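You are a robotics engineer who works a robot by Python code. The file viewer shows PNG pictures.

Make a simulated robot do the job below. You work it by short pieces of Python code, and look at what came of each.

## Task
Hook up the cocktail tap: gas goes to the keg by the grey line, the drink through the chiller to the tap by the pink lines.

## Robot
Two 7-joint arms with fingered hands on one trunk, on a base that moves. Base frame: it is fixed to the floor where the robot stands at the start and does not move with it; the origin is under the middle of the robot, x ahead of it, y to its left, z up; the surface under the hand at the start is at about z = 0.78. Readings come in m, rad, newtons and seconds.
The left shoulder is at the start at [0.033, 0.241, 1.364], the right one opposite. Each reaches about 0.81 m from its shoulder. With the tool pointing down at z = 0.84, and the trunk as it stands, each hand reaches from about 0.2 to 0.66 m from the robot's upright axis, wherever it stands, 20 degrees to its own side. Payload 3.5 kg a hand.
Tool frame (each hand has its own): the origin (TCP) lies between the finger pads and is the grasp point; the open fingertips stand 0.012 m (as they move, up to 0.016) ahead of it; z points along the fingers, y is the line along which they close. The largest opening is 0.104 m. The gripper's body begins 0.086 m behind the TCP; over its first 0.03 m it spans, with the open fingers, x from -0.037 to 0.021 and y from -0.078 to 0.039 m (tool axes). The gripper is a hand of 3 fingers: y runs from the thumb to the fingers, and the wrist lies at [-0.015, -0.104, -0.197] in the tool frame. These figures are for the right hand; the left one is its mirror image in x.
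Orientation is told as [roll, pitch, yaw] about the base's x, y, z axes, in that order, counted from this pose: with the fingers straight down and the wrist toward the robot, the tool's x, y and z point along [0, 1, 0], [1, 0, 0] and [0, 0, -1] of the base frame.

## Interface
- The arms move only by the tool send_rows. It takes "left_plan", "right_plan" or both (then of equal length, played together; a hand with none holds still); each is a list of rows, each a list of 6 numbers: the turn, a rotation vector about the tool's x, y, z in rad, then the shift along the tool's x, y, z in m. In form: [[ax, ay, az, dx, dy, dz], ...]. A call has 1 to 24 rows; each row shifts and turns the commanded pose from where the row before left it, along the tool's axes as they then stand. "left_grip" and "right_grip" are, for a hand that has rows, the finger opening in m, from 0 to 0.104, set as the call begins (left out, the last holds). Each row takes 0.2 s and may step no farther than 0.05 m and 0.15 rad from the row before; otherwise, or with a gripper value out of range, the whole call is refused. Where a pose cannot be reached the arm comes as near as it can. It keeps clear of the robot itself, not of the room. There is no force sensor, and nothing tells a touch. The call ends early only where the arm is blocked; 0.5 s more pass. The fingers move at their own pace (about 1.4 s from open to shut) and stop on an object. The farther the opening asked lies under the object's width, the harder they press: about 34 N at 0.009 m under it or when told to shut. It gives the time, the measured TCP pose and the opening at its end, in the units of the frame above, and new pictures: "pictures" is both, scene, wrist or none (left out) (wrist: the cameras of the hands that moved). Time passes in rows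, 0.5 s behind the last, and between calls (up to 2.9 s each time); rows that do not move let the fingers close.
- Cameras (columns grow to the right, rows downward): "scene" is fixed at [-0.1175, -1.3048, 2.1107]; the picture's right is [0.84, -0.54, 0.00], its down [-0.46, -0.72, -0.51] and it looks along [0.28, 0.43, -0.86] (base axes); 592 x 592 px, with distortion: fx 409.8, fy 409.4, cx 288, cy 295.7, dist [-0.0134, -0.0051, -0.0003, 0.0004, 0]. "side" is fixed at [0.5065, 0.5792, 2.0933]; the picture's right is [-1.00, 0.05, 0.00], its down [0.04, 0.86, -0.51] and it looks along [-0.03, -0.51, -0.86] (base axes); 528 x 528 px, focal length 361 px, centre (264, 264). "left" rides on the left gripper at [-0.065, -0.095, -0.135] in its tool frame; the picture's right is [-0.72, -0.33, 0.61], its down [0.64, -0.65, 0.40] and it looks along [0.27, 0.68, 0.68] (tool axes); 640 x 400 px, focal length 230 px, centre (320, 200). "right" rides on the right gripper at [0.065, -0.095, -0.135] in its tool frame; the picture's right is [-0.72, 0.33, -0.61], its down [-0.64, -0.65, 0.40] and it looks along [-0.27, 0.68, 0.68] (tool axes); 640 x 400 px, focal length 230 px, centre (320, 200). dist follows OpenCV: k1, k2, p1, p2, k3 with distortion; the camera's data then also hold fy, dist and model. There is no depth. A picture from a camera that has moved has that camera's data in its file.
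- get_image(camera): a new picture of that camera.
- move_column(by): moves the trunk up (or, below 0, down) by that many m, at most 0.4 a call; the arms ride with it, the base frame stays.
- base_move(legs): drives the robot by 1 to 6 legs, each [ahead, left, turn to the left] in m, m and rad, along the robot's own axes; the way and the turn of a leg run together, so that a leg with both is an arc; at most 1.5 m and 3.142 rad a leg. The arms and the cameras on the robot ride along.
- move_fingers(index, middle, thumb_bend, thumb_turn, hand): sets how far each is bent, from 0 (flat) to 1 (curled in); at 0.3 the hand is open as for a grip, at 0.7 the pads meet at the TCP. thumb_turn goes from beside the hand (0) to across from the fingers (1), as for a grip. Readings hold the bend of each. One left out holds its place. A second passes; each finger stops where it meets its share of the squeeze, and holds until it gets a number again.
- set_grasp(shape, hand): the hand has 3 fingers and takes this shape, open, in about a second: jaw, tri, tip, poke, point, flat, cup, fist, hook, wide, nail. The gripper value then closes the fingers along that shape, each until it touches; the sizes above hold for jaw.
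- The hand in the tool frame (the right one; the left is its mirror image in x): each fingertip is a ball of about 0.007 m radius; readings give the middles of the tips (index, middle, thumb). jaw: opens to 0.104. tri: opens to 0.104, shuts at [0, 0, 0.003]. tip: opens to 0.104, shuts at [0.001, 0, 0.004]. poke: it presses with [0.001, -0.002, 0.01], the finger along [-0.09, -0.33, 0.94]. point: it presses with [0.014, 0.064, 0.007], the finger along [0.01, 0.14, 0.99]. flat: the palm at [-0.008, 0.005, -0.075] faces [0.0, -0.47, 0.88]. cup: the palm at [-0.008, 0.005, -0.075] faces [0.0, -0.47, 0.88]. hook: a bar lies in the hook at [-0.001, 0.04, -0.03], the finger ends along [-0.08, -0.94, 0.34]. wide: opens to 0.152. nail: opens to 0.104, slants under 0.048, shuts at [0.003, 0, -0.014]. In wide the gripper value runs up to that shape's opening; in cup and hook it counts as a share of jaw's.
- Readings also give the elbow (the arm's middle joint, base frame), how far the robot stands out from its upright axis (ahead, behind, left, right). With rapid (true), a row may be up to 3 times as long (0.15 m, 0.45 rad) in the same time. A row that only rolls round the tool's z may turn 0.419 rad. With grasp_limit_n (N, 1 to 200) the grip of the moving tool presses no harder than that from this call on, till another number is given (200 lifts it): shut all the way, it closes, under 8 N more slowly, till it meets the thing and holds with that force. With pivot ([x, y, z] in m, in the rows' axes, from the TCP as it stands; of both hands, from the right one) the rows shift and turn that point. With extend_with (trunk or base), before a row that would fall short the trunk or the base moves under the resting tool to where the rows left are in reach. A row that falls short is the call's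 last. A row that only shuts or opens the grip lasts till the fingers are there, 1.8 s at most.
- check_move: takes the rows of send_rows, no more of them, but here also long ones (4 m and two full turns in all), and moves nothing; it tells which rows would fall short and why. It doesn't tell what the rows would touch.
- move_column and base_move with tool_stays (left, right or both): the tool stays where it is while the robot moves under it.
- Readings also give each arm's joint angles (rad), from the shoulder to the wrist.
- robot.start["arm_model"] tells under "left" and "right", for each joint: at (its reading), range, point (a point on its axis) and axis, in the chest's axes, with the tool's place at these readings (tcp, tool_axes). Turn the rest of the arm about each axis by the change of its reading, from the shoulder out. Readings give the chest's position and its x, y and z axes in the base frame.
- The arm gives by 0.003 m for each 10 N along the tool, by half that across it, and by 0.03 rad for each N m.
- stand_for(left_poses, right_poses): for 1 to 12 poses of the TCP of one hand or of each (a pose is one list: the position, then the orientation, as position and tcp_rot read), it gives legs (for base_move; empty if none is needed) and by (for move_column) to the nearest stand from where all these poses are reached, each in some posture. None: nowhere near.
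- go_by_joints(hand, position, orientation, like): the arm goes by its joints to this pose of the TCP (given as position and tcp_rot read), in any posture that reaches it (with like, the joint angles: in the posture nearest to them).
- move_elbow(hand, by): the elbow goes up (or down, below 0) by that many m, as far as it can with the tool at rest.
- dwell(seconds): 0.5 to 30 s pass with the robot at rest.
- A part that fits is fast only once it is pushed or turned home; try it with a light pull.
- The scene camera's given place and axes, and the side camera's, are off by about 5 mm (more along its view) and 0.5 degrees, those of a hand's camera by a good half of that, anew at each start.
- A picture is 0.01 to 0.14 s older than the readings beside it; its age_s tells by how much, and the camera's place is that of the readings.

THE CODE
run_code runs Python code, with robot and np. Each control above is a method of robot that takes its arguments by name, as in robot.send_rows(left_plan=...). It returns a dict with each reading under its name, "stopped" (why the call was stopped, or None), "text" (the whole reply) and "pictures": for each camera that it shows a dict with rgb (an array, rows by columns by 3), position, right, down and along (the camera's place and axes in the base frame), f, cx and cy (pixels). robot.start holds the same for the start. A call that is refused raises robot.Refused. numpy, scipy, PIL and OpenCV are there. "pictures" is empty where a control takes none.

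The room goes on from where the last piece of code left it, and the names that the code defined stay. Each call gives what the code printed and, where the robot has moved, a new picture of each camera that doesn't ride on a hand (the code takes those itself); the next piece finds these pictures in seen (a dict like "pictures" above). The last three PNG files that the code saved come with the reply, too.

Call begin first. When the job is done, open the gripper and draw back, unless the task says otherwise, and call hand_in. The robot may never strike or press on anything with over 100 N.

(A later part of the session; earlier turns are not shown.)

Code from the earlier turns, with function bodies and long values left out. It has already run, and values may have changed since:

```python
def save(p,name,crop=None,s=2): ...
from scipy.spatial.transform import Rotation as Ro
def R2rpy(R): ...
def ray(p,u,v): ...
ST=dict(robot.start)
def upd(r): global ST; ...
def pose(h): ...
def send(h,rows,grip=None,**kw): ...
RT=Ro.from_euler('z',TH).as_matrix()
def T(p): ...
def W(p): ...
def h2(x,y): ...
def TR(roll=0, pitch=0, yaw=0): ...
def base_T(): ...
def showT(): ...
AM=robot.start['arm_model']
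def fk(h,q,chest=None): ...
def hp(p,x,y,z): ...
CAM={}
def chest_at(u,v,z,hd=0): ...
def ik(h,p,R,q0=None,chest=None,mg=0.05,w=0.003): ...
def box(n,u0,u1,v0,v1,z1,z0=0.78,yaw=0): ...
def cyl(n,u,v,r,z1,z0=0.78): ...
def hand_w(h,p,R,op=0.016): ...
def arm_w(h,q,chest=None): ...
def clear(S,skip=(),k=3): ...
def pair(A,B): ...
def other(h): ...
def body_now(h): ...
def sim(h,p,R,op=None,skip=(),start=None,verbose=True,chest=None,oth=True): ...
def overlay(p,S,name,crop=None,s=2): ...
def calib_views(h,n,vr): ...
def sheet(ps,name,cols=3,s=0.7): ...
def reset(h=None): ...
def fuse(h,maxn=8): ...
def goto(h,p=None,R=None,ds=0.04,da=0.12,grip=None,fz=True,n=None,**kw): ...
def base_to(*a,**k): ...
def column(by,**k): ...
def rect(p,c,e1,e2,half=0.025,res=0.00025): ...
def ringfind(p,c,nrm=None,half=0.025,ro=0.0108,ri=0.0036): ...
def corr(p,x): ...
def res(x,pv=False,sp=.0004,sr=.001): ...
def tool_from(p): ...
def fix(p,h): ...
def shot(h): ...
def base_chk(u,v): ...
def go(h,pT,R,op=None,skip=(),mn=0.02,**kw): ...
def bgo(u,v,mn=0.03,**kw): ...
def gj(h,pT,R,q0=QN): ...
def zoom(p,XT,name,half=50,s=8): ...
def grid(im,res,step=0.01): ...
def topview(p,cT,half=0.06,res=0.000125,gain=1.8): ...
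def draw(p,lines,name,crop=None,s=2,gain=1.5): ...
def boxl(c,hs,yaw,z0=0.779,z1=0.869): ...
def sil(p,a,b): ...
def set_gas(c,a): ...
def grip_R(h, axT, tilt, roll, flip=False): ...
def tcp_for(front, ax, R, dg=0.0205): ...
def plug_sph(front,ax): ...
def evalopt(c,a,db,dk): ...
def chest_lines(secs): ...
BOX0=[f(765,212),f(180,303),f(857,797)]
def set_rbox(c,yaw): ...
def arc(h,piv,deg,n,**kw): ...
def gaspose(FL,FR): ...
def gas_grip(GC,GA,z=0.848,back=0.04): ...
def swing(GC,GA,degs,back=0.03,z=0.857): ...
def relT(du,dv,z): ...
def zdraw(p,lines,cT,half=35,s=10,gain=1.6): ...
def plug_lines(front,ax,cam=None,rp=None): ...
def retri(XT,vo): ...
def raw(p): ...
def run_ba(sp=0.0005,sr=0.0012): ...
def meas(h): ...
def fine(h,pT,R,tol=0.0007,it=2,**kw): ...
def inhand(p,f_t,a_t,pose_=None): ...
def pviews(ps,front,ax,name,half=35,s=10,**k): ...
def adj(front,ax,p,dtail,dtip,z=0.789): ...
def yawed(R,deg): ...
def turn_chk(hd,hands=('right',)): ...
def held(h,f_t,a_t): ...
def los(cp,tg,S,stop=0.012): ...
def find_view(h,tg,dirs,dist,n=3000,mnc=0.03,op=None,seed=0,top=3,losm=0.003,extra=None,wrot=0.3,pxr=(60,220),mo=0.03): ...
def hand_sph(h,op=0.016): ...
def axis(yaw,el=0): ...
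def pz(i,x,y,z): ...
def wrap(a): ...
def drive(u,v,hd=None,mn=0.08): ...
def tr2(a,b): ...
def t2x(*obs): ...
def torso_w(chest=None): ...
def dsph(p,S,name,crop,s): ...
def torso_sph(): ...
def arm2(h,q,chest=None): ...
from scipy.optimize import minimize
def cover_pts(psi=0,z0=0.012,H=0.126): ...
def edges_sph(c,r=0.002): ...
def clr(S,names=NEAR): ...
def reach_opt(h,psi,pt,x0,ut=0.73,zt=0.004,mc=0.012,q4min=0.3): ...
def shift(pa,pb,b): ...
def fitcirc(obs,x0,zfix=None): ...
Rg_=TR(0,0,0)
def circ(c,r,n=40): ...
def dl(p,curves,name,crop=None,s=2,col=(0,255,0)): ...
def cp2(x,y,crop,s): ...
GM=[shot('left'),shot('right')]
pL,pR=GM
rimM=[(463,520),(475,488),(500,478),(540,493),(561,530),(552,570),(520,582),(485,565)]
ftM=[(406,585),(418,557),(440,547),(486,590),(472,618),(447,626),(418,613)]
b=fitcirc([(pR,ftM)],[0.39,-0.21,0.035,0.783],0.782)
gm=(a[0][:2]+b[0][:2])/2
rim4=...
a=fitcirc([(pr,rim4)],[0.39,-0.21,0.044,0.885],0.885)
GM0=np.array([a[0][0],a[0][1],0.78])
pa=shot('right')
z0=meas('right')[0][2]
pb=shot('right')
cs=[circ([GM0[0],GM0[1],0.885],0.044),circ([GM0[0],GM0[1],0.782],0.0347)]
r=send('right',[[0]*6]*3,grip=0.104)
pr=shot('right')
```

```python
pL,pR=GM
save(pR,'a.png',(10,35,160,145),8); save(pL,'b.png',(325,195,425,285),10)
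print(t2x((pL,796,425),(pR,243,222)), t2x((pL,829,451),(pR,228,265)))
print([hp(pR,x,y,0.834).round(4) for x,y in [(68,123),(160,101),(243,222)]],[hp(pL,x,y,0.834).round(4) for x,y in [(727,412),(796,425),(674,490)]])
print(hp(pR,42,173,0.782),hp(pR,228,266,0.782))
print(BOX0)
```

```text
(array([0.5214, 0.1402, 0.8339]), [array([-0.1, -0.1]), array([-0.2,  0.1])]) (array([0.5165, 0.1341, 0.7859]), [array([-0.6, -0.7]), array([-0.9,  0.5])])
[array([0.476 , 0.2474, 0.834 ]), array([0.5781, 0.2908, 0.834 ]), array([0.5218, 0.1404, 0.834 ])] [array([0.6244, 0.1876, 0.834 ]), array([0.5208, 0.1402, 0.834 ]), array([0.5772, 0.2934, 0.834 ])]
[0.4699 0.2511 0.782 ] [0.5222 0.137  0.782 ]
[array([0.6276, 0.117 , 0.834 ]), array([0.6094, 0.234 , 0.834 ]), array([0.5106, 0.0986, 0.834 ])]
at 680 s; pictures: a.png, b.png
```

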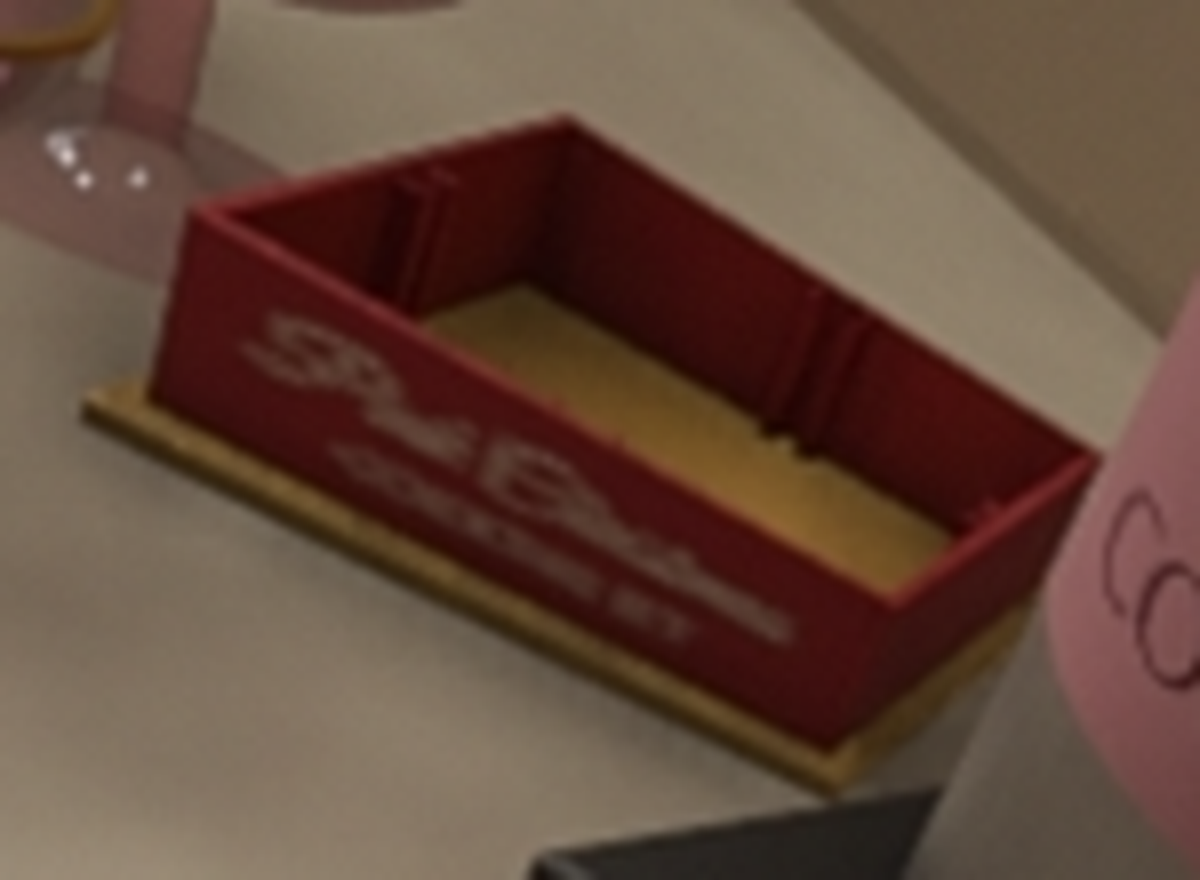

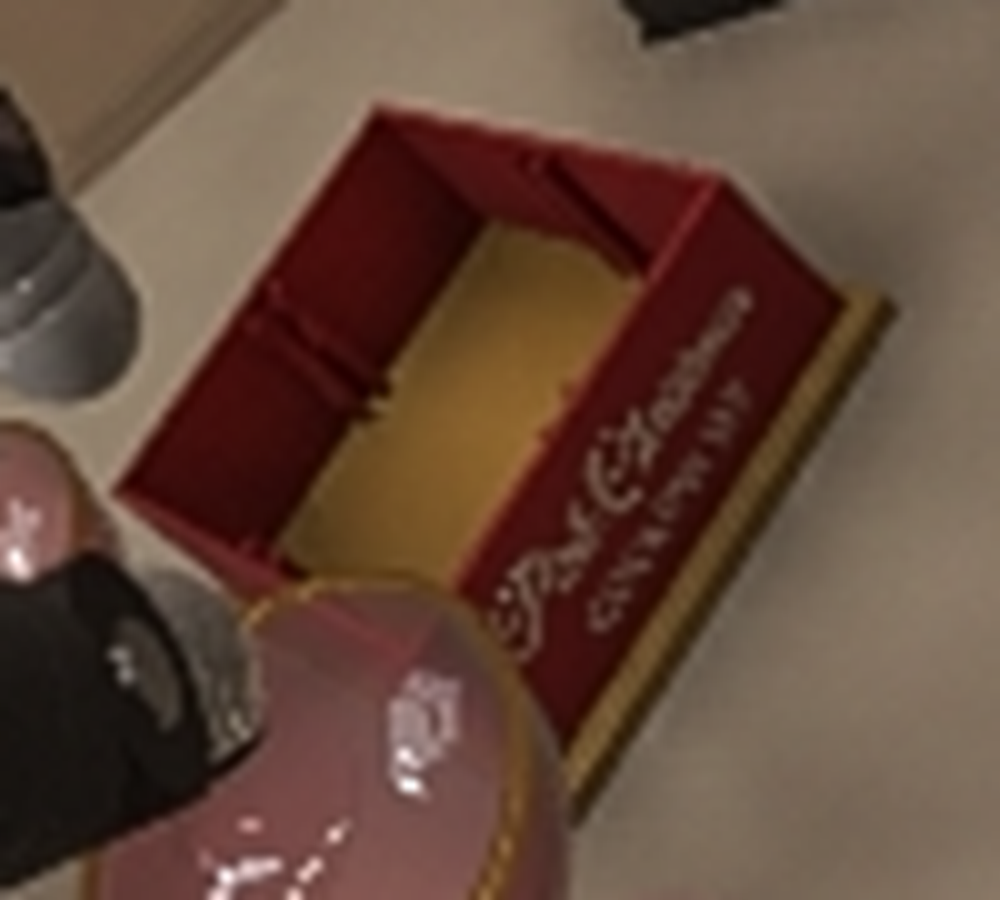

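```python
def box_corners():
    return np.array([[sx*w,sy*w,z] for z,w in ((0.054,0.0575),(0.0,0.063)) for sx,sy in ((1,1),(-1,1),(-1,-1),(1,-1))])
def box_in_tool(tcp,y,z):
    y=np.array(y,float);z=np.array(z,float);z/=np.linalg.norm(z);x=np.cross(y,z); Rt=np.array([x,y,z]).T
    return (box_corners()-tcp)@Rt
def reach_opt(h,cp,pt,x0,ut=0.73,zt=0.004,mc=0.012,q4min=0.3,fixhd=False):
    rng=np.array(AM[h]['range']); es=edges_sph(cp); hs=hand_sph(h,0.03)
    cache={}
    def ev(x):
        k=x.tobytes()
        if k in cache: return cache[k]
        ch=chest_at(x[0],x[1],0.9043,np.degrees(x[2])); q=x[3:]
        p,R,_,_=fk(h,q,ch); P_=T(p+R@pt)
        A=arm2(h,q,ch); Hs=np.hstack([hs[:,:3]@R.T+p,hs[:,3:]]); Cs=np.hstack([es[:,:3]@R.T+p,es[:,3:]])
        Tt=torso_w(ch)
        base=np.array([[*W([x[0],x[1],0.1]),0.245]])
        bw=W([x[0],x[1],0])[:2]
        low=np.vstack([Hs,Cs]); db=np.maximum(np.linalg.norm(low[:,:2]-bw,axis=1)-0.245,low[:,2]-0.25)-low[:,3]
        c=np.r_[clr(A)-mc,clr(np.vstack([Hs,Cs]))-0.008,clr(Tt)-0.02,clr(base,['legFL','legBL','wall'])-0.02,(cp@R.T+p)[:,2]-0.001,db.min()-0.02,pair(A[12:],Tt[:-2])-0.005]
        cache[k]=(P_,c); return cache[k]
    bnds=[(0,0.6),(0.7,1.3),(x0[2]-1e-3,x0[2]+1e-3) if fixhd else (-3.5,1)]+[(a+0.12,b-0.12) for a,b in rng]; bnds[6]=(q4min,2)
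    s=minimize(lambda x:ev(x)[0][1],x0,method='SLSQP',bounds=bnds,constraints=[{'type':'ineq','fun':lambda x:ev(x)[1]},{'type':'eq','fun':lambda x:ev(x)[0][[0,2]]-[ut,zt]}],options={'maxiter':80})
    P_,c=ev(s.x); return s.x,P_,c.min()
wr=np.array([0.015,-0.1045,-0.1973])
grips={}
for sb in (1,-1):
    for tau in (0,25,45):
        t=np.radians(tau); grips[('wall',sb,tau)]=box_in_tool([-0.056,sb*0.022,0.044],[1,0,0],[0,-sb*np.sin(t),-np.cos(t)])
grips[('side',1)]=box_in_tool([-0.05,-0.05,0.027],[0,0,1],[1,1,0]); grips[('side',-1)]=box_in_tool([-0.05,-0.05,0.027],[0,0,-1],[1,1,0])
for k,cp in grips.items():
    d=np.linalg.norm(cp-wr,axis=1); i=d.argmax(); print(k,i,d.max().round(4),cp[i].round(3))
for k in [('wall',1,0),('wall',1,45),('wall',-1,45),('side',1)]:
    cp=grips[k]; i=np.linalg.norm(cp-wr,axis=1).argmax()
    x0=np.array([0.5,0.96,np.radians(-109),0.6,0.03,0.42,0.43,0,0.1,0.3])
    x,P_,c=reach_opt('left',cp,cp[i],x0,zt=0.012)
    print(k,x[:2].round(3),np.degrees(x[2]).round(0),x[3:].round(2),P_.round(3),round(c,4))
```

```text
('wall', 1, 0) 7 0.3438 [-0.085  0.119  0.044]
('wall', 1, 25) 7 0.3605 [-0.058  0.119  0.076]
('wall', 1, 45) 7 0.3676 [-0.029  0.119  0.091]
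('wall', -1, 0) 4 0.3363 [0.085 0.119 0.044]
('wall', -1, 25) 4 0.3556 [0.058 0.119 0.076]
('wall', -1, 45) 4 0.3652 [0.029 0.119 0.091]
('side', 1) 0 0.3736 [-0.     0.027  0.152]
('side', -1) 4 0.3808 [-0.     0.027  0.16 ]
('wall', 1, 0) [0.316 0.964] -102.0 [ 0.43  0.16  1.28  0.33  0.38 -0.55  0.64] [0.73  0.61  0.012] -0.0
('wall', 1, 45) [0.551 0.987] -119.0 [0.59 0.04 0.61 0.43 2.74 0.05 0.75] [0.73  0.378 0.012] 0.0
('wall', -1, 45) [0.497 0.958] -107.0 [ 0.6   0.02  0.39  0.42 -0.64 -0.17  0.32] [0.73  0.384 0.012] -0.0
('side', 1) [0.501 0.963] -109.0 [ 0.61  0.02  0.45  0.43 -0.5   0.15 -0.35] [0.73  0.364 0.012] -0.0
at 680 s; pictures: none, as the robot has not moved
```

```python
print(CAM)
drive(-0.3,0.0)
drive(-0.3,1.15)
drive(0.05,1.3,-75)
showT()
```

```text
{'left': (array([-0.065, -0.095, -0.135]), array([[-0.7188,  0.6411,  0.2689],
       [-0.3258, -0.6523,  0.6844],
       [ 0.6141,  0.4043,  0.6777]])), 'right': (array([ 0.065, -0.095, -0.135]), array([[-0.7192, -0.6409, -0.2684],
       [ 0.3268, -0.6529,  0.6834],
       [-0.6132,  0.4037,  0.679 ]]))}
base path (0.117, 'keg')
None
base [-0.2967 -0.0017] -0.2291831180523279
base path (0.1679, 'g5')
None
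base [-0.2938  1.1862] -1.317802928800893
base path (0.2787, 'wall')
None
turn (0.2312, 'wall')
None
base [0.0622 1.2911] -74.59910492603319
left T [0.3735 0.9089 1.0503] rpy [ -0.1 -20.2 -80. ] open 0.0165 q [0.328, 0.717, -0.513, 2.384, 0.155, -1.358, 0.773] elb [0.5088 1.2814 1.0831]
right T [-0.0182  0.831   1.0484] rpy [  0.1 -19.9 -69.5] open 0.0153 q [0.068, 0.325, -0.204, 2.477, 0.079, -1.426, 0.325] elb [-0.2416  1.1335  1.0166]
base (array([0.0622, 1.2911]), -1.302) chest [0.0681 1.2708 1.3074] t 693.9
at 694 s; pictures: scene, side
```

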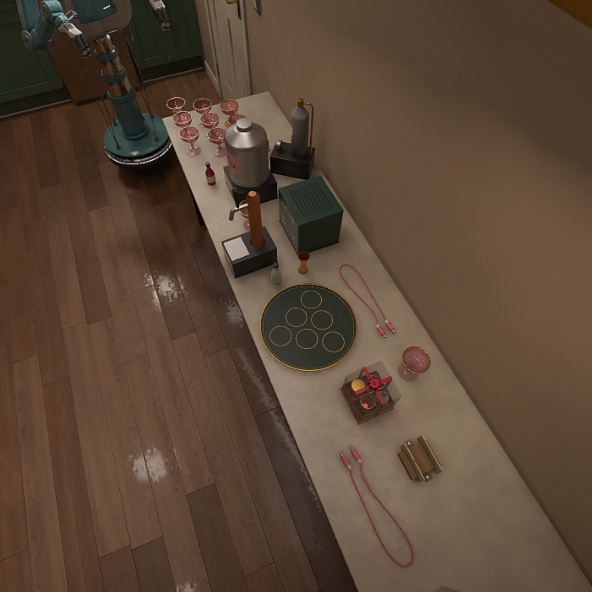

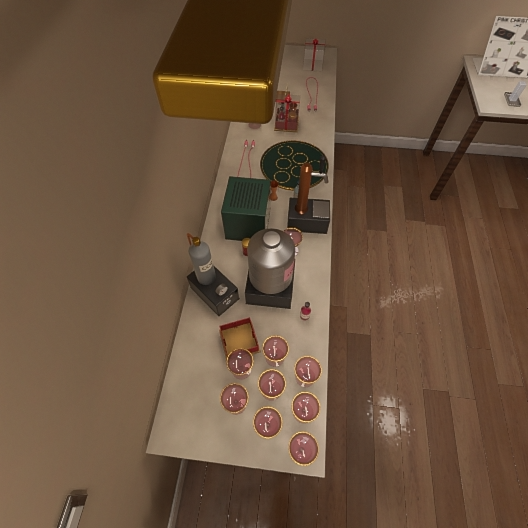

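```python
drive(0.12,1.35)
column(-0.2); column(-0.21)
showT()
robot.dwell(seconds=0.5)
UA=[shot('left'),shot('right')]
save(UA[0],'a.png'); save(UA[1],'b.png'); print(ST['stands out'],ST['trunk travel left (down, up)'])
```

```text
base path (0.1981, 'wall')
None
base [0.1224 1.3542] -74.59910492603319
chest [0.1415 1.2768 1.1103] None
chest [0.1664 1.1894 0.9077] None
left T [0.4359 0.9611 0.5359] rpy [ -1.7  -1.5 -79.6] open 0.0165 q [0.208, 0.527, -0.316, 2.506, 0.089, -1.417, 0.543] elb [0.5302 1.32   0.6354]
right T [0.0428 0.8854 0.5135] rpy [  2.1   2.9 -69.8] open 0.0153 q [0.061, 0.309, -0.197, 2.506, 0.061, -1.428, 0.305] elb [-0.1717  1.1756  0.6234]
base (array([0.1226, 1.3545]), -1.302) chest [0.1664 1.1894 0.9077] t 701.6
[0.515, 0.24, 0.454, 0.389] [0.0, 0.754]
at 702 s; pictures: scene, side, a.png, b.png
```

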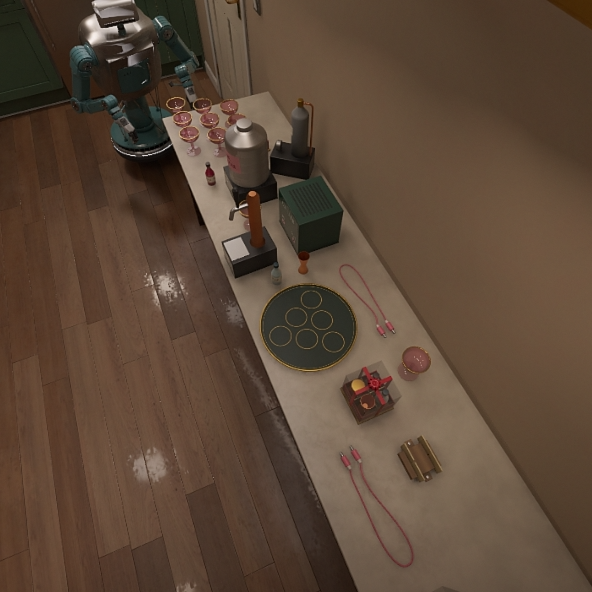

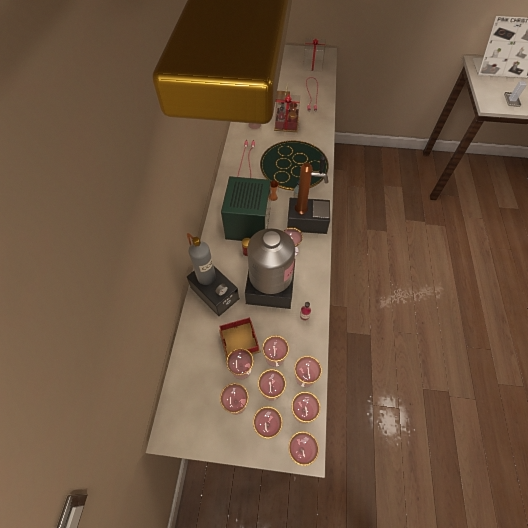

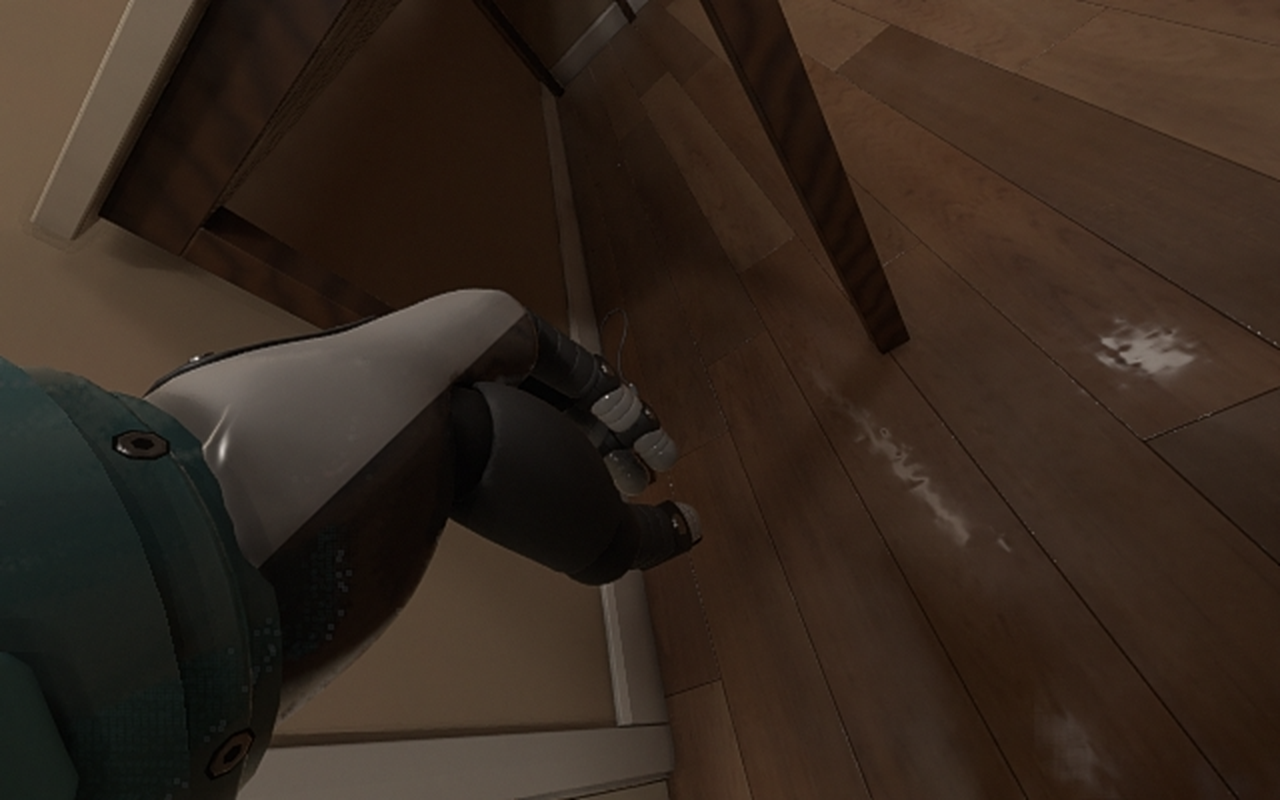

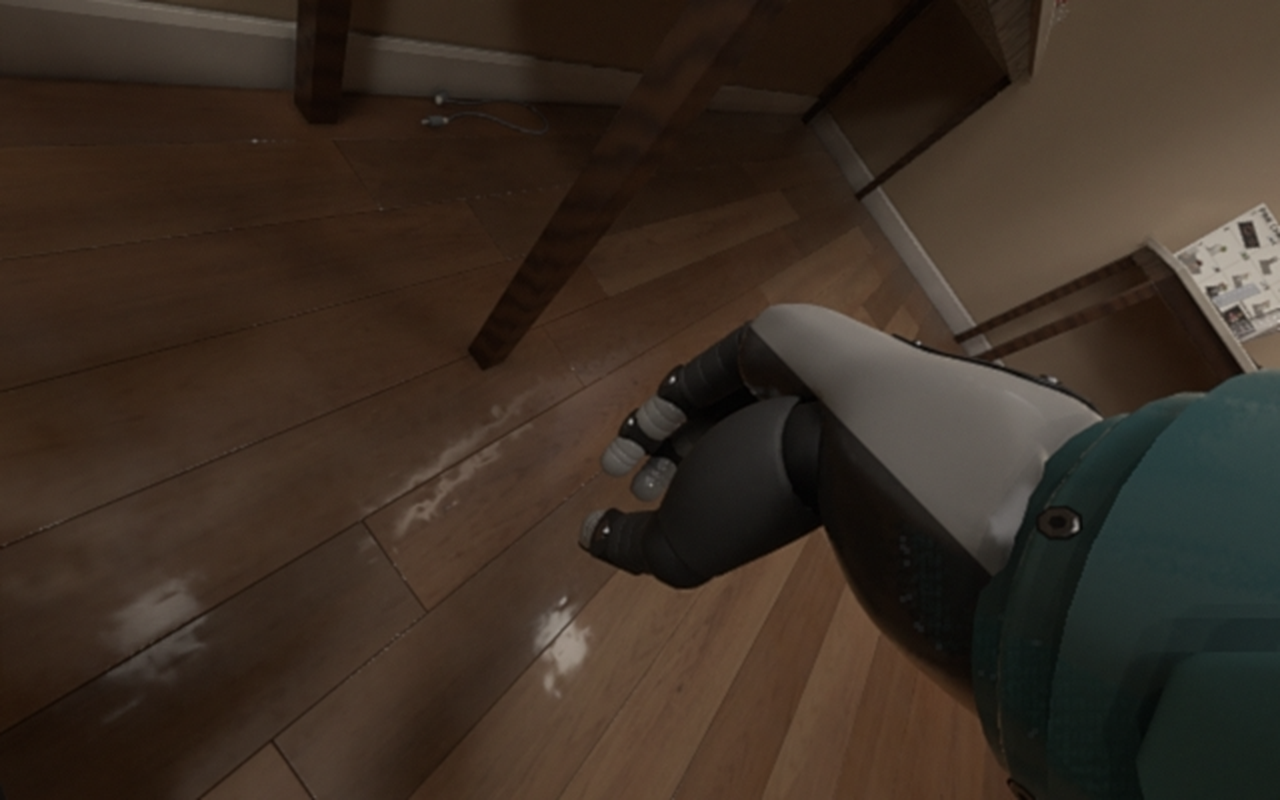

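```python
pL,pR=UA
def onv(p,x,y,v):
    o,d=ray(p,*h2(x,y)); o=T(o); d=d@RT; return (o+d*(v-o[1])/d[1]).round(4)
def onu(p,x,y,u):
    o,d=ray(p,*h2(x,y)); o=T(o); d=d@RT; return (o+d*(u-o[0])/d[0]).round(4)
print('top corner',hp(pL,32,221,0.78),onv(pL,32,221,0.6223),'bottom',onv(pL,72,240,0.6223))
for z in (0.75,0.745,0.74): print(z,hp(pL,100,214,z),hp(pL,210,3,z))
for v in (0.6,0.595,0.59): print(v,onv(pL,183,256,v),onv(pL,205,225,v),onv(pL,340,5,v))
print('legs',[hp(pR,x,y,0) for x,y in [(293,103),(306,123),(338,122),(468,350),(484,369),(505,360)]])
print('plug1',hp(pR,421,122,0.009),hp(pR,449,121,0.009),'plug2',hp(pR,440,100,0.009),'loop',hp(pR,548,125,0.003))
print('door frame',hp(pL,668,724,0),hp(pL,672,775,0))
hd=np.degrees(base_T()[1])
go('left',relT(0.42,0.22,0.30),TR(0,10,hd-5))
go('right',relT(0.42,-0.22,0.30),TR(0,10,hd+5))
showT()
```

```text
top corner [0.8049 0.6145 0.78  ] [0.7969 0.6223 0.7781] bottom [0.7971 0.6223 0.7559]
0.75 [0.761  0.6184 0.75  ] [0.5533 0.6222 0.75  ]
0.745 [0.7353 0.6459 0.745 ] [0.5409 0.6495 0.745 ]
0.74 [0.7096 0.6733 0.74  ] [0.5285 0.6767 0.74  ]
0.6 [0.7778 0.6    0.6983] [0.7328 0.6    0.6976] [0.5014 0.6    0.7025]
0.595 [0.7825 0.595  0.6986] [0.7369 0.595  0.6979] [0.503  0.595  0.7029]
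0.59 [0.7871 0.59   0.6989] [0.7411 0.59   0.6982] [0.5046 0.59   0.7032]
legs [array([0.7761, 0.6048, 0.    ]), array([0.737 , 0.6065, 0.    ]), array([0.7393, 0.556 , 0.    ]), array([0.2911, 0.6034, 0.    ]), array([0.2518, 0.5995, 0.    ]), array([ 0.2511,  0.5568, -0.    ])]
plug1 [0.7311 0.4113 0.009 ] [0.7339 0.3491 0.009 ] plug2 [0.785  0.3359 0.009 ] loop [0.7304 0.0778 0.003 ]
door frame [0.8084 0.9754 0.    ] [0.8169 1.032  0.    ]
sim left ikerr 0.0000 [(0.2384, 'a:wall'), (0.3313, 'h:wall'), (0.3347, 'h:apron'), (0.3407, 'h:table')] other 0.242 q [ 0.16  0.43 -0.43  1.73 -0.   -0.83  0.53]
left T [0.4457 1.0079 0.3   ] err mm [-0.5 -0.1  0. ] fk [-1.2  0.2 -1.9] rot [-1.  1. -1.] open 0.0165
sim right ikerr 0.0000 [(0.2989, 'h:legFL'), (0.3198, 'h:apron'), (0.3265, 'h:table'), (0.3522, 'a:table')] other 0.267 q [ 0.1   0.26 -0.26  1.75  0.01 -0.85  0.28]
right T [0.0258 0.8911 0.3005] err mm [ 3.7 -0.1  0.5] fk [ 3.   2.  -0.7] rot [ 7. -1.  3.] open 0.0153
left T [0.4457 1.0081 0.3   ] rpy [ -0.1  10.  -79.6] open 0.0165 q [0.161, 0.433, -0.428, 1.742, -0.002, -0.833, 0.522] elb [0.4981 1.3298 0.6239]
right T [0.0258 0.8911 0.3005] rpy [  0.2  10.4 -69.4] open 0.0153 q [0.106, 0.253, -0.257, 1.745, 0.014, -0.852, 0.271] elb [-0.1507  1.1721  0.615 ]
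base (array([0.1226, 1.3545]), -1.302) chest [0.165  1.1889 0.9046] t 706.2
at 706 s; pictures: scene, side
```

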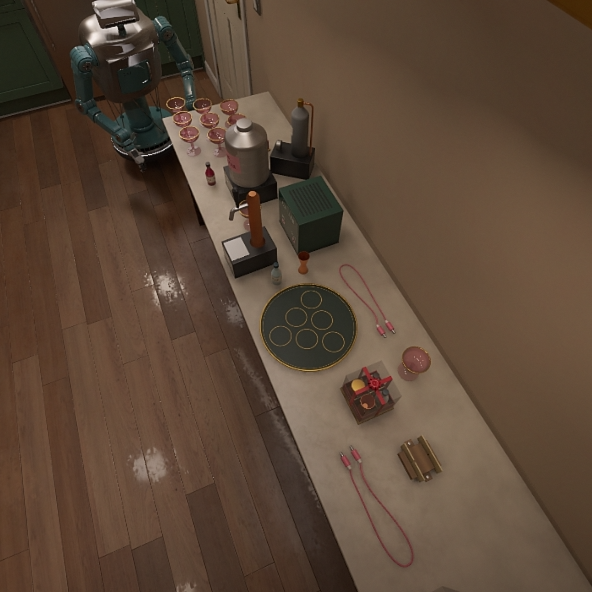

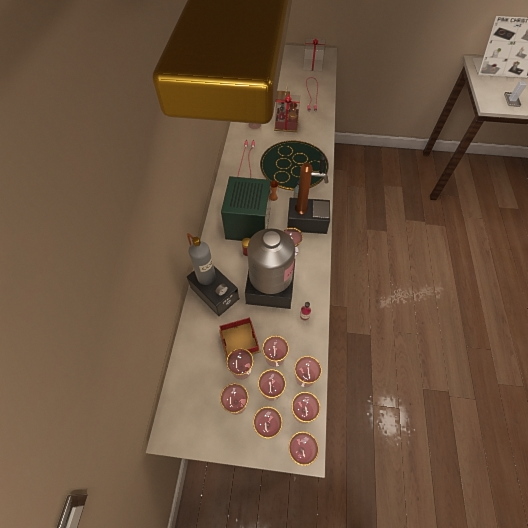

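```python
box('apron',0.243,0.78,-1.83,0.604,0.757,0.696); box('table',0.217,0.798,-1.852,0.624,0.78,0.754)
box('legBL',0.734,0.779,0.556,0.606,0.755,0); box('legFL',0.246,0.293,0.556,0.606,0.755,0)
box('dframe',0.805,0.85,0.975,1.035,2.1,0)
NEAR=['table','apron','legFL','legBL','wall','switch','g7','g6','g4','dframe']
RES={}
for k in [('wall',1,25),('wall',1,45),('wall',-1,45),('side',-1)]:
    cp=grips[k]; i=np.linalg.norm(cp-wr,axis=1).argmax()
    x0=np.array([0.5,0.96,np.radians(-109),0.6,0.03,0.42,0.43,-0.5,0.1,0.3])
    x,P_,c=reach_opt('left',cp,cp[i],x0,zt=0.012); RES[k]=x
    ch=chest_at(x[0],x[1],0.9043,np.degrees(x[2])); p,R,pts,_=fk('left',x[3:],ch)
    print(k,x[:2].round(3),np.degrees(x[2]).round(0),x[3:].round(2),P_.round(3),round(c,4),'sh',T(pts[1]),'el',T(pts[3]),'wr',T(pts[5]),'tcp',T(p))
    print(dict(zip(NEAR,clr(arm2('left',x[3:],ch)).round(3))))
```

```text
('wall', 1, 25) [0.488 0.947] -105.0 [ 0.6   0.02  0.38  0.41 -1.51 -0.31  0.93] [0.73  0.392 0.012] -0.0 sh [0.6723 0.7014 0.8948] el [0.6721 0.6412 0.5979] wr [0.6793 0.5305 0.341 ] tcp [0.7552 0.4747 0.1381]
{'table': np.float64(0.012), 'apron': np.float64(0.026), 'legFL': np.float64(0.325), 'legBL': np.float64(0.012), 'wall': np.float64(0.082), 'switch': np.float64(0.181), 'g7': np.float64(0.293), 'g6': np.float64(0.216), 'g4': np.float64(0.188)}
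('wall', 1, 45) [0.504 0.959] -109.0 [ 0.6   0.03  0.42  0.43 -1.53 -0.19  0.54] [0.73  0.374 0.012] 0.0 sh [0.6713 0.7015 0.8948] el [0.6721 0.6411 0.5979] wr [0.6792 0.5237 0.344 ] tcp [0.746  0.4505 0.1435]
{'table': np.float64(0.012), 'apron': np.float64(0.026), 'legFL': np.float64(0.325), 'legBL': np.float64(0.012), 'wall': np.float64(0.089), 'switch': np.float64(0.181), 'g7': np.float64(0.292), 'g6': np.float64(0.216), 'g4': np.float64(0.188)}
('wall', -1, 45) [0.502 0.957] -108.0 [ 0.6   0.02  0.44  0.42 -0.6  -0.14  0.31] [0.73  0.38  0.012] 0.0 sh [0.6715 0.7014 0.8948] el [0.6716 0.6412 0.5979] wr [0.6794 0.5273 0.3424] tcp [0.6931 0.476  0.1251]
{'table': np.float64(0.012), 'apron': np.float64(0.026), 'legFL': np.float64(0.324), 'legBL': np.float64(0.012), 'wall': np.float64(0.091), 'switch': np.float64(0.181), 'g7': np.float64(0.292), 'g6': np.float64(0.215), 'g4': np.float64(0.187)}
('side', -1) [0.496 0.957] -107.0 [ 0.62  0.02  0.45  0.45 -0.78  0.17 -0.14] [0.73  0.343 0.012] -0.0 sh [0.6704 0.7045 0.8948] el [0.6704 0.6389 0.5991] wr [0.6814 0.5131 0.3493] tcp [0.6849 0.3971 0.158 ]
{'table': np.float64(0.012), 'apron': np.float64(0.025), 'legFL': np.float64(0.323), 'legBL': np.float64(0.012), 'wall': np.float64(0.093), 'switch': np.float64(0.182), 'g7': np.float64(0.293), 'g6': np.float64(0.215), 'g4': np.float64(0.188)}
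at 706 s; pictures: none, as the robot has not moved
```

```python
def full_now():
    return np.vstack([hand_w(h,*pose(h),ST[h+'_opening']) for h in('left','right')]+[arm2(h,ST[h+'_joint angles']) for h in('left','right')]+[torso_w()]+([held_sph()] if TOOL['pts'] is not None else []))
TOOL={'h':None,'pts':None}
def held_sph():
    p,R=pose(TOOL['h']); s=TOOL['pts']; return np.hstack([s[:,:3]@R.T+p,s[:,3:]])
def bchk(u,v,hd):
    (u0,v0),h0=base_T(); S=full_now(); c=W([u0,v0,0]); w=[]; da=wrap(np.radians(hd)-h0)
    S=np.vstack([S,[[*W([u0,v0,0.1]),0.243]]])
    for t in np.linspace(0,1,12):
        S2=S.copy(); S2[:,:3]=(S[:,:3]-c)@Ro.from_euler('z',t*da).as_matrix().T+c+W([t*(u-u0),t*(v-v0),0]); w+=clear(S2)
    best={}
    for d,n in w: best[n]=min(best.get(n,9),d)
    w=sorted((d,n) for n,d in best.items())[:3]; print('bchk',w); return w[0][0]
def bmove(u,v,hd=None,mn=0.03):
    (u0,v0),h0=base_T(); hd=np.degrees(h0) if hd is None else hd
    da=wrap(np.radians(hd)-h0)
    if abs(da)>0.006:
        if bchk(u0,v0,hd)<mn: raise RuntimeError('unsafe turn')
        r=upd(robot.base_move(legs=[[0,0,float(da)]])); (u0,v0),h0=base_T()
        if r['stopped']: print(r['stopped'])
    if np.hypot(u-u0,v-v0)>0.002:
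        if bchk(u,v,np.degrees(h0))<mn: reset(); raise RuntimeError('unsafe base')
        d=Ro.from_euler('z',-h0).apply([u-u0,v-v0,0]); n=int(np.linalg.norm(d)/1.4)+1
        r=upd(robot.base_move(legs=[[float(d[0]/n),float(d[1]/n),0]]*n))
        if r['stopped']: print(r['stopped'])
    reset(); print('base',base_T()[0],round(np.degrees(base_T()[1]),1))
x=RES[('side',-1)]; ch=chest_at(x[0],x[1],0.9043,np.degrees(x[2])); cp=grips[('side',-1)]
# wanted attitude: tool y down-backward, z down-forward along the reach direction
def reachR(yaw,el,roll=0):
    z=np.array([np.cos(np.radians(el))*np.cos(np.radians(yaw)),np.cos(np.radians(el))*np.sin(np.radians(yaw)),-np.sin(np.radians(el))])
    dn=np.array([0,0,-1.]); y=dn-(dn@z)*z; y/=np.linalg.norm(y); xx=np.cross(y,z)
    return RT@np.array([xx,y,z]).T@Ro.from_euler('z',np.radians(roll)).as_matrix()
for q0 in ([0.6,0.02,0.45,0.45,-2,0.1,-1.5],[0.6,0.02,0.45,0.45,2,0.1,1.5],[0.6,0.02,0.45,0.45,-0.5,0.1,2.6]):
    R=reachR(-82,44); tip=W([0.733,0.35,0.012]); p=tip-R@cp[4]
    q,e=ik('left',p,R,q0,ch,mg=0.05); print(q.round(2),round(e,4),T(p),dict(zip(NEAR,clr(arm2('left',q,ch)).round(3))))
print(ST['left_joint angles'],np.degrees(R2rpy(RT.T@R)))
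```

```text
[ 0.77  0.14 -0.    0.08 -2.81  0.23  0.09] 0.0078 [0.7196 0.4453 0.1424] {'table': np.float64(-0.017), 'apron': np.float64(-0.014), 'legFL': np.float64(0.33), 'legBL': np.float64(-0.004), 'wall': np.float64(0.081), 'switch': np.float64(0.182), 'g7': np.float64(0.293), 'g6': np.float64(0.211), 'g4': np.float64(0.171)}
[ 0.78  0.11  0.81  0.08  2.77  0.23 -0.03] 0.0078 [0.7196 0.4453 0.1424] {'table': np.float64(-0.017), 'apron': np.float64(-0.015), 'legFL': np.float64(0.332), 'legBL': np.float64(-0.013), 'wall': np.float64(0.078), 'switch': np.float64(0.182), 'g7': np.float64(0.29), 'g6': np.float64(0.206), 'g4': np.float64(0.167)}
[ 0.63 -0.05  0.8   0.54 -0.16 -0.46  2.92] 0.0001 [0.7196 0.4453 0.1424] {'table': np.float64(0.013), 'apron': np.float64(0.027), 'legFL': np.float64(0.31), 'legBL': np.float64(0.006), 'wall': np.float64(0.082), 'switch': np.float64(0.182), 'g7': np.float64(0.287), 'g6': np.float64(0.21), 'g4': np.float64(0.185)}
[0.161, 0.433, -0.428, 1.742, -0.002, -0.833, 0.522] [ 0. 46. 98.]
at 706 s; pictures: none, as the robot has not moved
```

```python
FT=[]
for f,t in [(0.0,0.6),(0.1,0.7),(0.2,0.8),(0.3,0.9),(0.35,1.0),(0.45,0.75)]:
    r=upd(robot.move_fingers(index=f,middle=f,thumb_bend=t,thumb_turn=1.0,hand='left'))
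    r=upd(robot.dwell(seconds=0.5))
    ft=np.array(r['left_fingertips']); FT.append((r['left_bend'],ft))
    print(r['left_bend'],ft.round(4).tolist(),np.linalg.norm(ft-wr,axis=1).round(3),r['left_opening'])
send('left',[[0]*6]*3,grip=0.03); print(ST['left_shape'],ST['left_fingertips'])
```

```text
[0.41, 0.39, 0.6, 1.0] [[-0.0068, 0.0453, 0.0045], [0.0099, 0.0454, 0.0087], [-0.0002, -0.0211, 0.0025]] [0.252 0.255 0.217] 0.0509
[0.21, 0.16, 0.72, 1.0] [[-0.0091, 0.0708, -0.0034], [0.0106, 0.0823, 0.0008], [-0.0007, -0.005, 0.0023]] [0.263 0.272 0.224] 0.0618
[0.19, 0.2, 0.83, 0.99] [[-0.0082, 0.0728, -0.0044], [0.0109, 0.0764, 0.0002], [-0.0045, 0.0023, -0.0006]] [0.263 0.268 0.225] 0.056
[0.29, 0.3, 0.97, 0.78] [[-0.0057, 0.0605, 0.0024], [0.0114, 0.0591, 0.0036], [-0.0099, 0.0108, -0.0045]] [0.26  0.259 0.226] 0.0354
[0.35, 0.35, 1.0, 0.67] [[-0.0063, 0.0527, 0.0036], [0.0118, 0.0528, 0.0042], [-0.0145, 0.0273, -0.0199]] [0.256 0.256 0.223] 0.0212
[0.42, 0.45, 0.89, 0.58] [[-0.0063, 0.0419, 0.004], [0.0106, 0.0388, 0.0039], [-0.0271, 0.0161, -0.0086]] [0.25  0.247 0.228] 0.0221
jaw [[-0.007, 0.0261, 0.004], [0.0113, 0.0229, 0.0044], [0.0002, -0.0209, 0.0035]]
at 718 s; pictures: scene, side
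```

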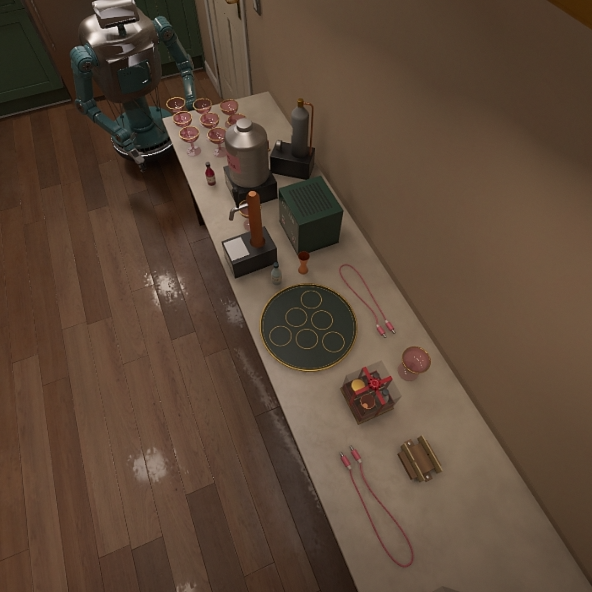

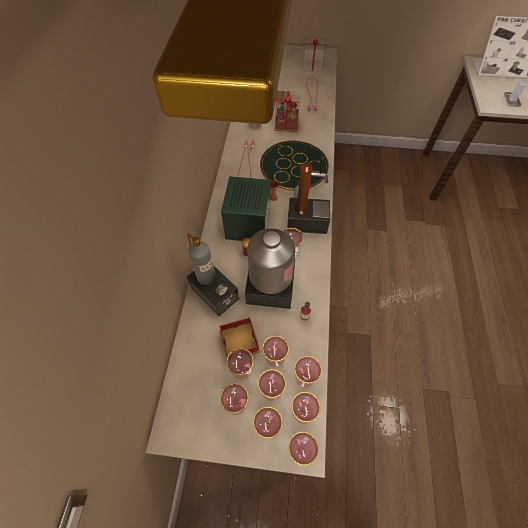

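```python
def clear_opt(h,cp,pt,x0,target,q4min=0.35,azmax=20,mg=0.25):
    rng=np.array(AM[h]['range']); es=edges_sph(cp); hs=hand_sph(h,0.054); cache={}
    def ev(x):
        k=x.tobytes()
        if k in cache: return cache[k]
        ch=chest_at(x[0],x[1],0.9043,np.degrees(x[2])); q=x[3:10]
        p,R,_,_=fk(h,q,ch); P_=T(p+R@pt)
        A=arm2(h,q,ch); Hs=np.hstack([hs[:,:3]@R.T+p,hs[:,3:]]); Cs=np.hstack([es[:,:3]@R.T+p,es[:,3:]]); Tt=torso_w(ch)
        base=np.array([[*W([x[0],x[1],0.1]),0.245]]); y=R[:,1]@RT; xx=R[:,0]@RT
        az=np.degrees(np.arctan2(y[0],y[1]))
        c=np.r_[clr(A)-x[10],clr(np.vstack([Hs,Cs]))-0.008,clr(Tt)-0.03,clr(base,['legFL','legBL','wall','dframe'])-0.035,(cp@R.T+p)[:,2]-0.001,pair(A[12:],Tt[:-2])-0.005,(azmax-az)/100,(az+azmax)/100,0.26-xx[2],xx[2]+0.26]
        cache[k]=(P_,c); return cache[k]
    bnds=[(0,0.6),(0.7,1.3),(-3.5,1)]+[(a+mg,b-mg) for a,b in rng]+[(-0.05,0.06)]; bnds[6]=(q4min,2)
    s=minimize(lambda x:-x[10],x0,method='SLSQP',bounds=bnds,constraints=[{'type':'ineq','fun':lambda x:ev(x)[1]},{'type':'eq','fun':lambda x:ev(x)[0]-target}],options={'maxiter':80})
    x=s.x; P_,c=ev(x); ch=chest_at(x[0],x[1],0.9043,np.degrees(x[2])); p,R,pts,_=fk(h,x[3:10],ch)
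    print(x[:2].round(3),np.degrees(x[2]).round(0),x[3:10].round(2),'clr %.4f'%x[10],P_.round(3),round(c.min(),4),'el',T(pts[3]),'tcp',T(p),'y',T(R[:,1]).round(2),'z',T(R[:,2]).round(2),'x',T(R[:,0]).round(2))
    return x
x0=np.array([0.5,0.96,np.radians(-107),0.63,0.0,0.6,0.5,-0.16,-0.46,2.7,0.01])
cp=grips[('side',-1)]
XA=clear_opt('left',cp,cp[4],x0,[0.733,0.345,0.011])
cp2_=cp+[0,0.025,0.002]
XB=clear_opt('left',cp2_,cp2_[4],x0,[0.733,0.345,0.011])
cp3=grips[('side',1)]+[0,0.025,0.004]
XC=clear_opt('left',cp3,cp3[0],x0,[0.733,0.340,0.011])
```

```text
[0.476 0.952] -106.0 [ 0.66 -0.01  0.89  0.44 -0.17 -0.37  2.75] clr 0.0060 [0.733 0.345 0.011] -0.0 el [0.6562 0.6336 0.6   ] tcp [0.7218 0.4442 0.1387] y [-0.04  0.67 -0.74] z [ 0.08 -0.73 -0.67] x [-1.   -0.08 -0.02]
[0.417 0.946] -98.0 [ 0.69 -0.04  0.8   0.49 -0.33 -0.37  2.75] clr 0.0214 [0.733 0.345 0.011] -0.0 el [0.6288 0.6461 0.6022] tcp [0.7164 0.434  0.1549] y [ 0.09  0.65 -0.75] z [ 0.07 -0.76 -0.65] x [-0.99  0.01 -0.12]
[0.452 0.945] -101.0 [ 0.65 -0.02  0.71  0.47 -0.35 -0.33  2.75] clr 0.0135 [0.733 0.34  0.011] -0.0 el [0.6497 0.6403 0.6002] tcp [0.7232 0.4263 0.1507] y [ 0.23  0.63 -0.74] z [-0.01 -0.76 -0.65] x [-0.97  0.16 -0.17]
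at 718 s; pictures: none, as the robot has not moved
```

```python
bmove(0.15,1.35,-98)
(u0,v0),h0=base_T()
chB=chest_at(XB[0],XB[1],0.9043,np.degrees(XB[2])); pB,RB_,_,_=fk('left',XB[3:10],chB)
off=np.array([u0-XB[0],v0-XB[1],0])
pS=np.array([0.62,0.66,0.22])+off
q,e=ik('left',W(pS),RB_,[0.3,0.0,0.7,1.0,-0.3,-0.5,2.7],mg=0.1); print(q.round(2),e, pair(arm2('left',q)[12:],torso_w()[:-2]))
for pt in ([0.62,0.60,0.2],[0.63,0.5,0.2],[0.66,0.46,0.19],[0.716,0.44,0.18],[0.7164,0.434,0.155]):
    q,e=ik('left',W(pt),RB_,q,chB,mg=0.1); print(pt,q.round(2),round(e,4),clear(arm2('left',q,chB)),T(fk('left',q,chB)[2][3]))
```

```text
bchk [(0.243, 'legFL'), (0.2727, 'wall'), (0.308, 'dframe')]
bchk [(0.2397, 'legFL'), (0.2841, 'wall'), (0.2937, 'dframe')]
base [0.1489 1.3498] -98.9
[-0.2  -0.3   0.28  1.44 -0.08 -0.47  2.9 ] 0.01876686566570606 -0.04783283771039733
[0.62, 0.6, 0.2] [-0.01 -0.3   0.34  1.32 -0.15 -0.52  2.9 ] 0.0151 [(0.086, 'table'), (0.1016, 'legBL'), (0.1152, 'apron')] [0.5658 0.8501 0.6265]
[0.63, 0.5, 0.2] [ 0.27 -0.3   0.46  1.2  -0.27 -0.64  2.9 ] 0.0077 [(0.0712, 'table'), (0.0837, 'legBL'), (0.0961, 'apron')] [0.5583 0.7734 0.6044]
[0.66, 0.46, 0.19] [ 0.42 -0.24  0.54  1.03 -0.3  -0.62  2.9 ] 0.0 [(0.0561, 'table'), (0.0648, 'legBL'), (0.0809, 'apron')] [0.573  0.7287 0.5972]
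[0.716, 0.44, 0.18] [ 0.51 -0.08  0.55  0.86 -0.16 -0.59  2.82] 0.0 [(0.0185, 'legBL'), (0.0457, 'table'), (0.0692, 'apron')] [0.6164 0.698  0.5933]
[0.7164, 0.434, 0.155] [ 0.65  0.01  0.57  0.49 -0.24 -0.39  2.9 ] 0.0001 [(0.0213, 'legBL'), (0.0264, 'table'), (0.0378, 'apron')] [0.6369 0.6519 0.6008]
at 721 s; pictures: scene, side
```

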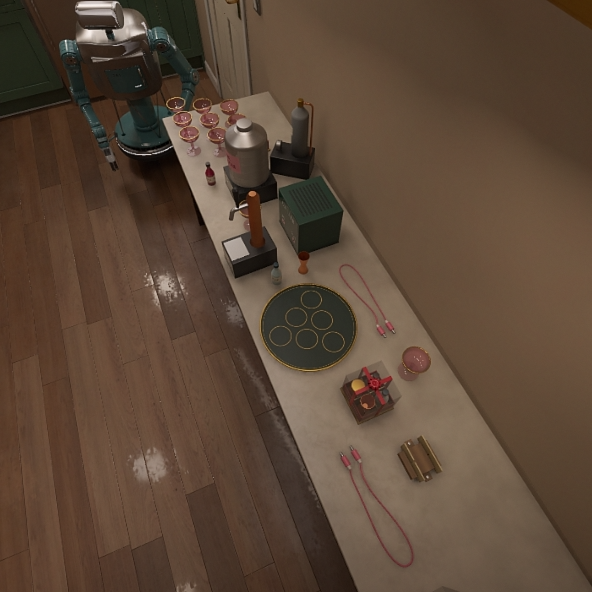

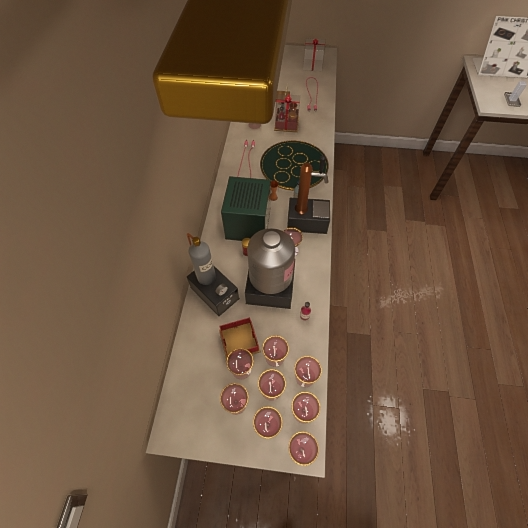

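```python
for nm,q0,az in [('neg',[0.63,0.0,0.4,0.5,0.2,-0.4,-2.7],40),('neg',[0.63,0.0,0.4,0.5,0.2,-0.4,-2.7],25),('q5+',[0.63,0.0,0.7,0.5,2.5,0.4,0],30),('q5-',[0.63,0.0,0.2,0.5,-2.5,0.4,0],30),('pos',[0.63,0.0,0.7,0.5,-0.3,-0.4,2.5],35)]:
    print(nm,az); RES[(nm,az)]=clear_opt('left',cp2_,cp2_[4],np.array([0.45,0.95,np.radians(-102),*q0,0.01]),[0.733,0.345,0.011],azmax=az,mg=0.35)
cp4=grips[('side',1)]+[0,0.025,0.004]
x,P_,c=reach_opt('left',cp4,cp4[4],np.array([0.5,0.96,np.radians(-109),0.6,0.03,0.42,0.43,-0.5,0.1,0.3]),zt=0.011); print(x.round(2),P_)
```

```text
neg 40
[0.468 0.967] -104.0 [ 0.63  0.02  0.35  0.46 -0.1  -0.3  -2.65] clr 0.0288 [0.733 0.345 0.011] -0.0 el [0.6549 0.6546 0.5998] tcp [0.7005 0.438  0.1495] y [-0.36  0.49 -0.79] z [ 0.32 -0.73 -0.6 ] x [-0.88 -0.47  0.11]
neg 25
[0.474 0.97 ] -105.0 [ 0.63  0.03  0.33  0.45 -0.2  -0.31 -2.65] clr 0.0287 [0.733 0.345 0.011] -0.0 el [0.6567 0.6546 0.5998] tcp [0.7025 0.4386 0.1495] y [-0.25  0.54 -0.8 ] z [ 0.27 -0.75 -0.6 ] x [-0.93 -0.37  0.04]
q5+ 30
[0.506 0.987] -111.0 [0.64 0.01 0.54 0.44 2.51 0.35 0.24] clr 0.0286 [0.733 0.345 0.011] 0.0 el [0.6569 0.6539 0.6003] tcp [0.7125 0.4377 0.152 ] y [ 0.25  0.62 -0.74] z [ 0.05 -0.77 -0.63] x [-0.97  0.12 -0.22]
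q5- 30
[0.428 0.981] -109.0 [ 0.6   0.26 -0.01  0.35 -2.51  0.24  0.17] clr 0.0180 [0.733 0.345 0.011] -0.0 el [0.6434 0.6393 0.6078] tcp [0.7076 0.4389 0.1504] y [-0.31  0.53 -0.79] z [ 0.26 -0.75 -0.61] x [-0.92 -0.39  0.09]
pos 35
[0.444 0.971] -106.0 [ 0.69 -0.01  1.02  0.47 -0.33 -0.32  2.65] clr 0.0190 [0.733 0.345 0.011] 0.0 el [0.6239 0.6452 0.6019] tcp [0.7158 0.4369 0.1529] y [ 0.11  0.64 -0.76] z [ 0.07 -0.77 -0.63] x [-0.99  0.01 -0.13]
[ 0.5   0.96 -1.88  0.61  0.03  0.43  0.44 -0.75  0.22 -0.13] [0.73   0.3571 0.011 ]
at 721 s; pictures: none, as the robot has not moved
```

```python
XB=RES[('neg',40)]
chB=chest_at(XB[0],XB[1],0.9043,np.degrees(XB[2])); pB,RB_,_,_=fk('left',XB[3:10],chB); print(T(pB))
q=XB[3:10].copy()
for pt in ([0.70,0.44,0.17],[0.68,0.45,0.19],[0.64,0.47,0.19],[0.63,0.55,0.19],[0.62,0.62,0.19],[0.62,0.66,0.20]):
    q,e=ik('left',W(pt),RB_,q,chB,mg=0.1); A=arm2('left',q,chB); print(pt,q.round(2),round(e,4),clear(A),T(fk('left',q,chB)[2][3]),round(pair(A[12:],torso_w(chB)[:-2]),3))
bmove(0.15,1.35,np.degrees(XB[2]))
(u0,v0),h0=base_T(); off=np.array([u0-XB[0],v0-XB[1],0])
pS=np.array([0.64,0.52,0.22])+off
q,e=ik('left',W(pS),RB_,q,mg=0.15); print(q.round(2),e)
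print(ST['left_joint angles'])
```

```text
[0.7005 0.438  0.1495]
[0.7, 0.44, 0.17] [ 0.49 -0.02  0.34  0.78 -0.07 -0.47 -2.68] 0.0001 [(0.0297, 'legBL'), (0.046, 'table'), (0.0698, 'apron')] [0.6508 0.6986 0.5929] 0.087
[0.68, 0.45, 0.19] [ 0.39 -0.1   0.34  1.01 -0.12 -0.59 -2.66] 0.0 [(0.0462, 'legBL'), (0.057, 'table'), (0.0815, 'apron')] [0.6348 0.7319 0.5926] 0.061
[0.64, 0.47, 0.19] [ 0.36 -0.21  0.35  1.04 -0.26 -0.56 -2.59] 0.0 [(0.0624, 'table'), (0.084, 'legBL'), (0.087, 'apron')] [0.6072 0.7479 0.5966] 0.03
[0.63, 0.55, 0.19] [ 0.16 -0.29  0.33  1.19 -0.29 -0.49 -2.59] 0.0 [(0.0786, 'table'), (0.0958, 'legBL'), (0.1078, 'apron')] [0.5962 0.8115 0.6109] -0.035
[0.62, 0.62, 0.19] [-0.01 -0.3   0.22  1.23 -0.4  -0.39 -2.41] 0.0001 [(0.0865, 'table'), (0.108, 'wall'), (0.1157, 'apron')] [0.6024 0.8569 0.6278] -0.061
[0.62, 0.66, 0.2] [-0.13 -0.3   0.16  1.29 -0.46 -0.36 -2.31] 0.0 [(0.0901, 'table'), (0.108, 'wall'), (0.1206, 'apron')] [0.6081 0.8865 0.6436] -0.057
bchk [(0.2269, 'legFL'), (0.2828, 'wall'), (0.2923, 'dframe')]
bchk [(0.2264, 'legFL'), (0.2992, 'dframe'), (0.3007, 'wall')]
base [0.1485 1.3528] -104.0
[ 0.13 -0.15  0.13  1.33 -0.24 -0.67 -2.42] 3.940212657613386e-05
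[0.161, 0.435, -0.428, 1.742, -0.002, -0.833, 0.522]
at 723 s; pictures: scene, side
```

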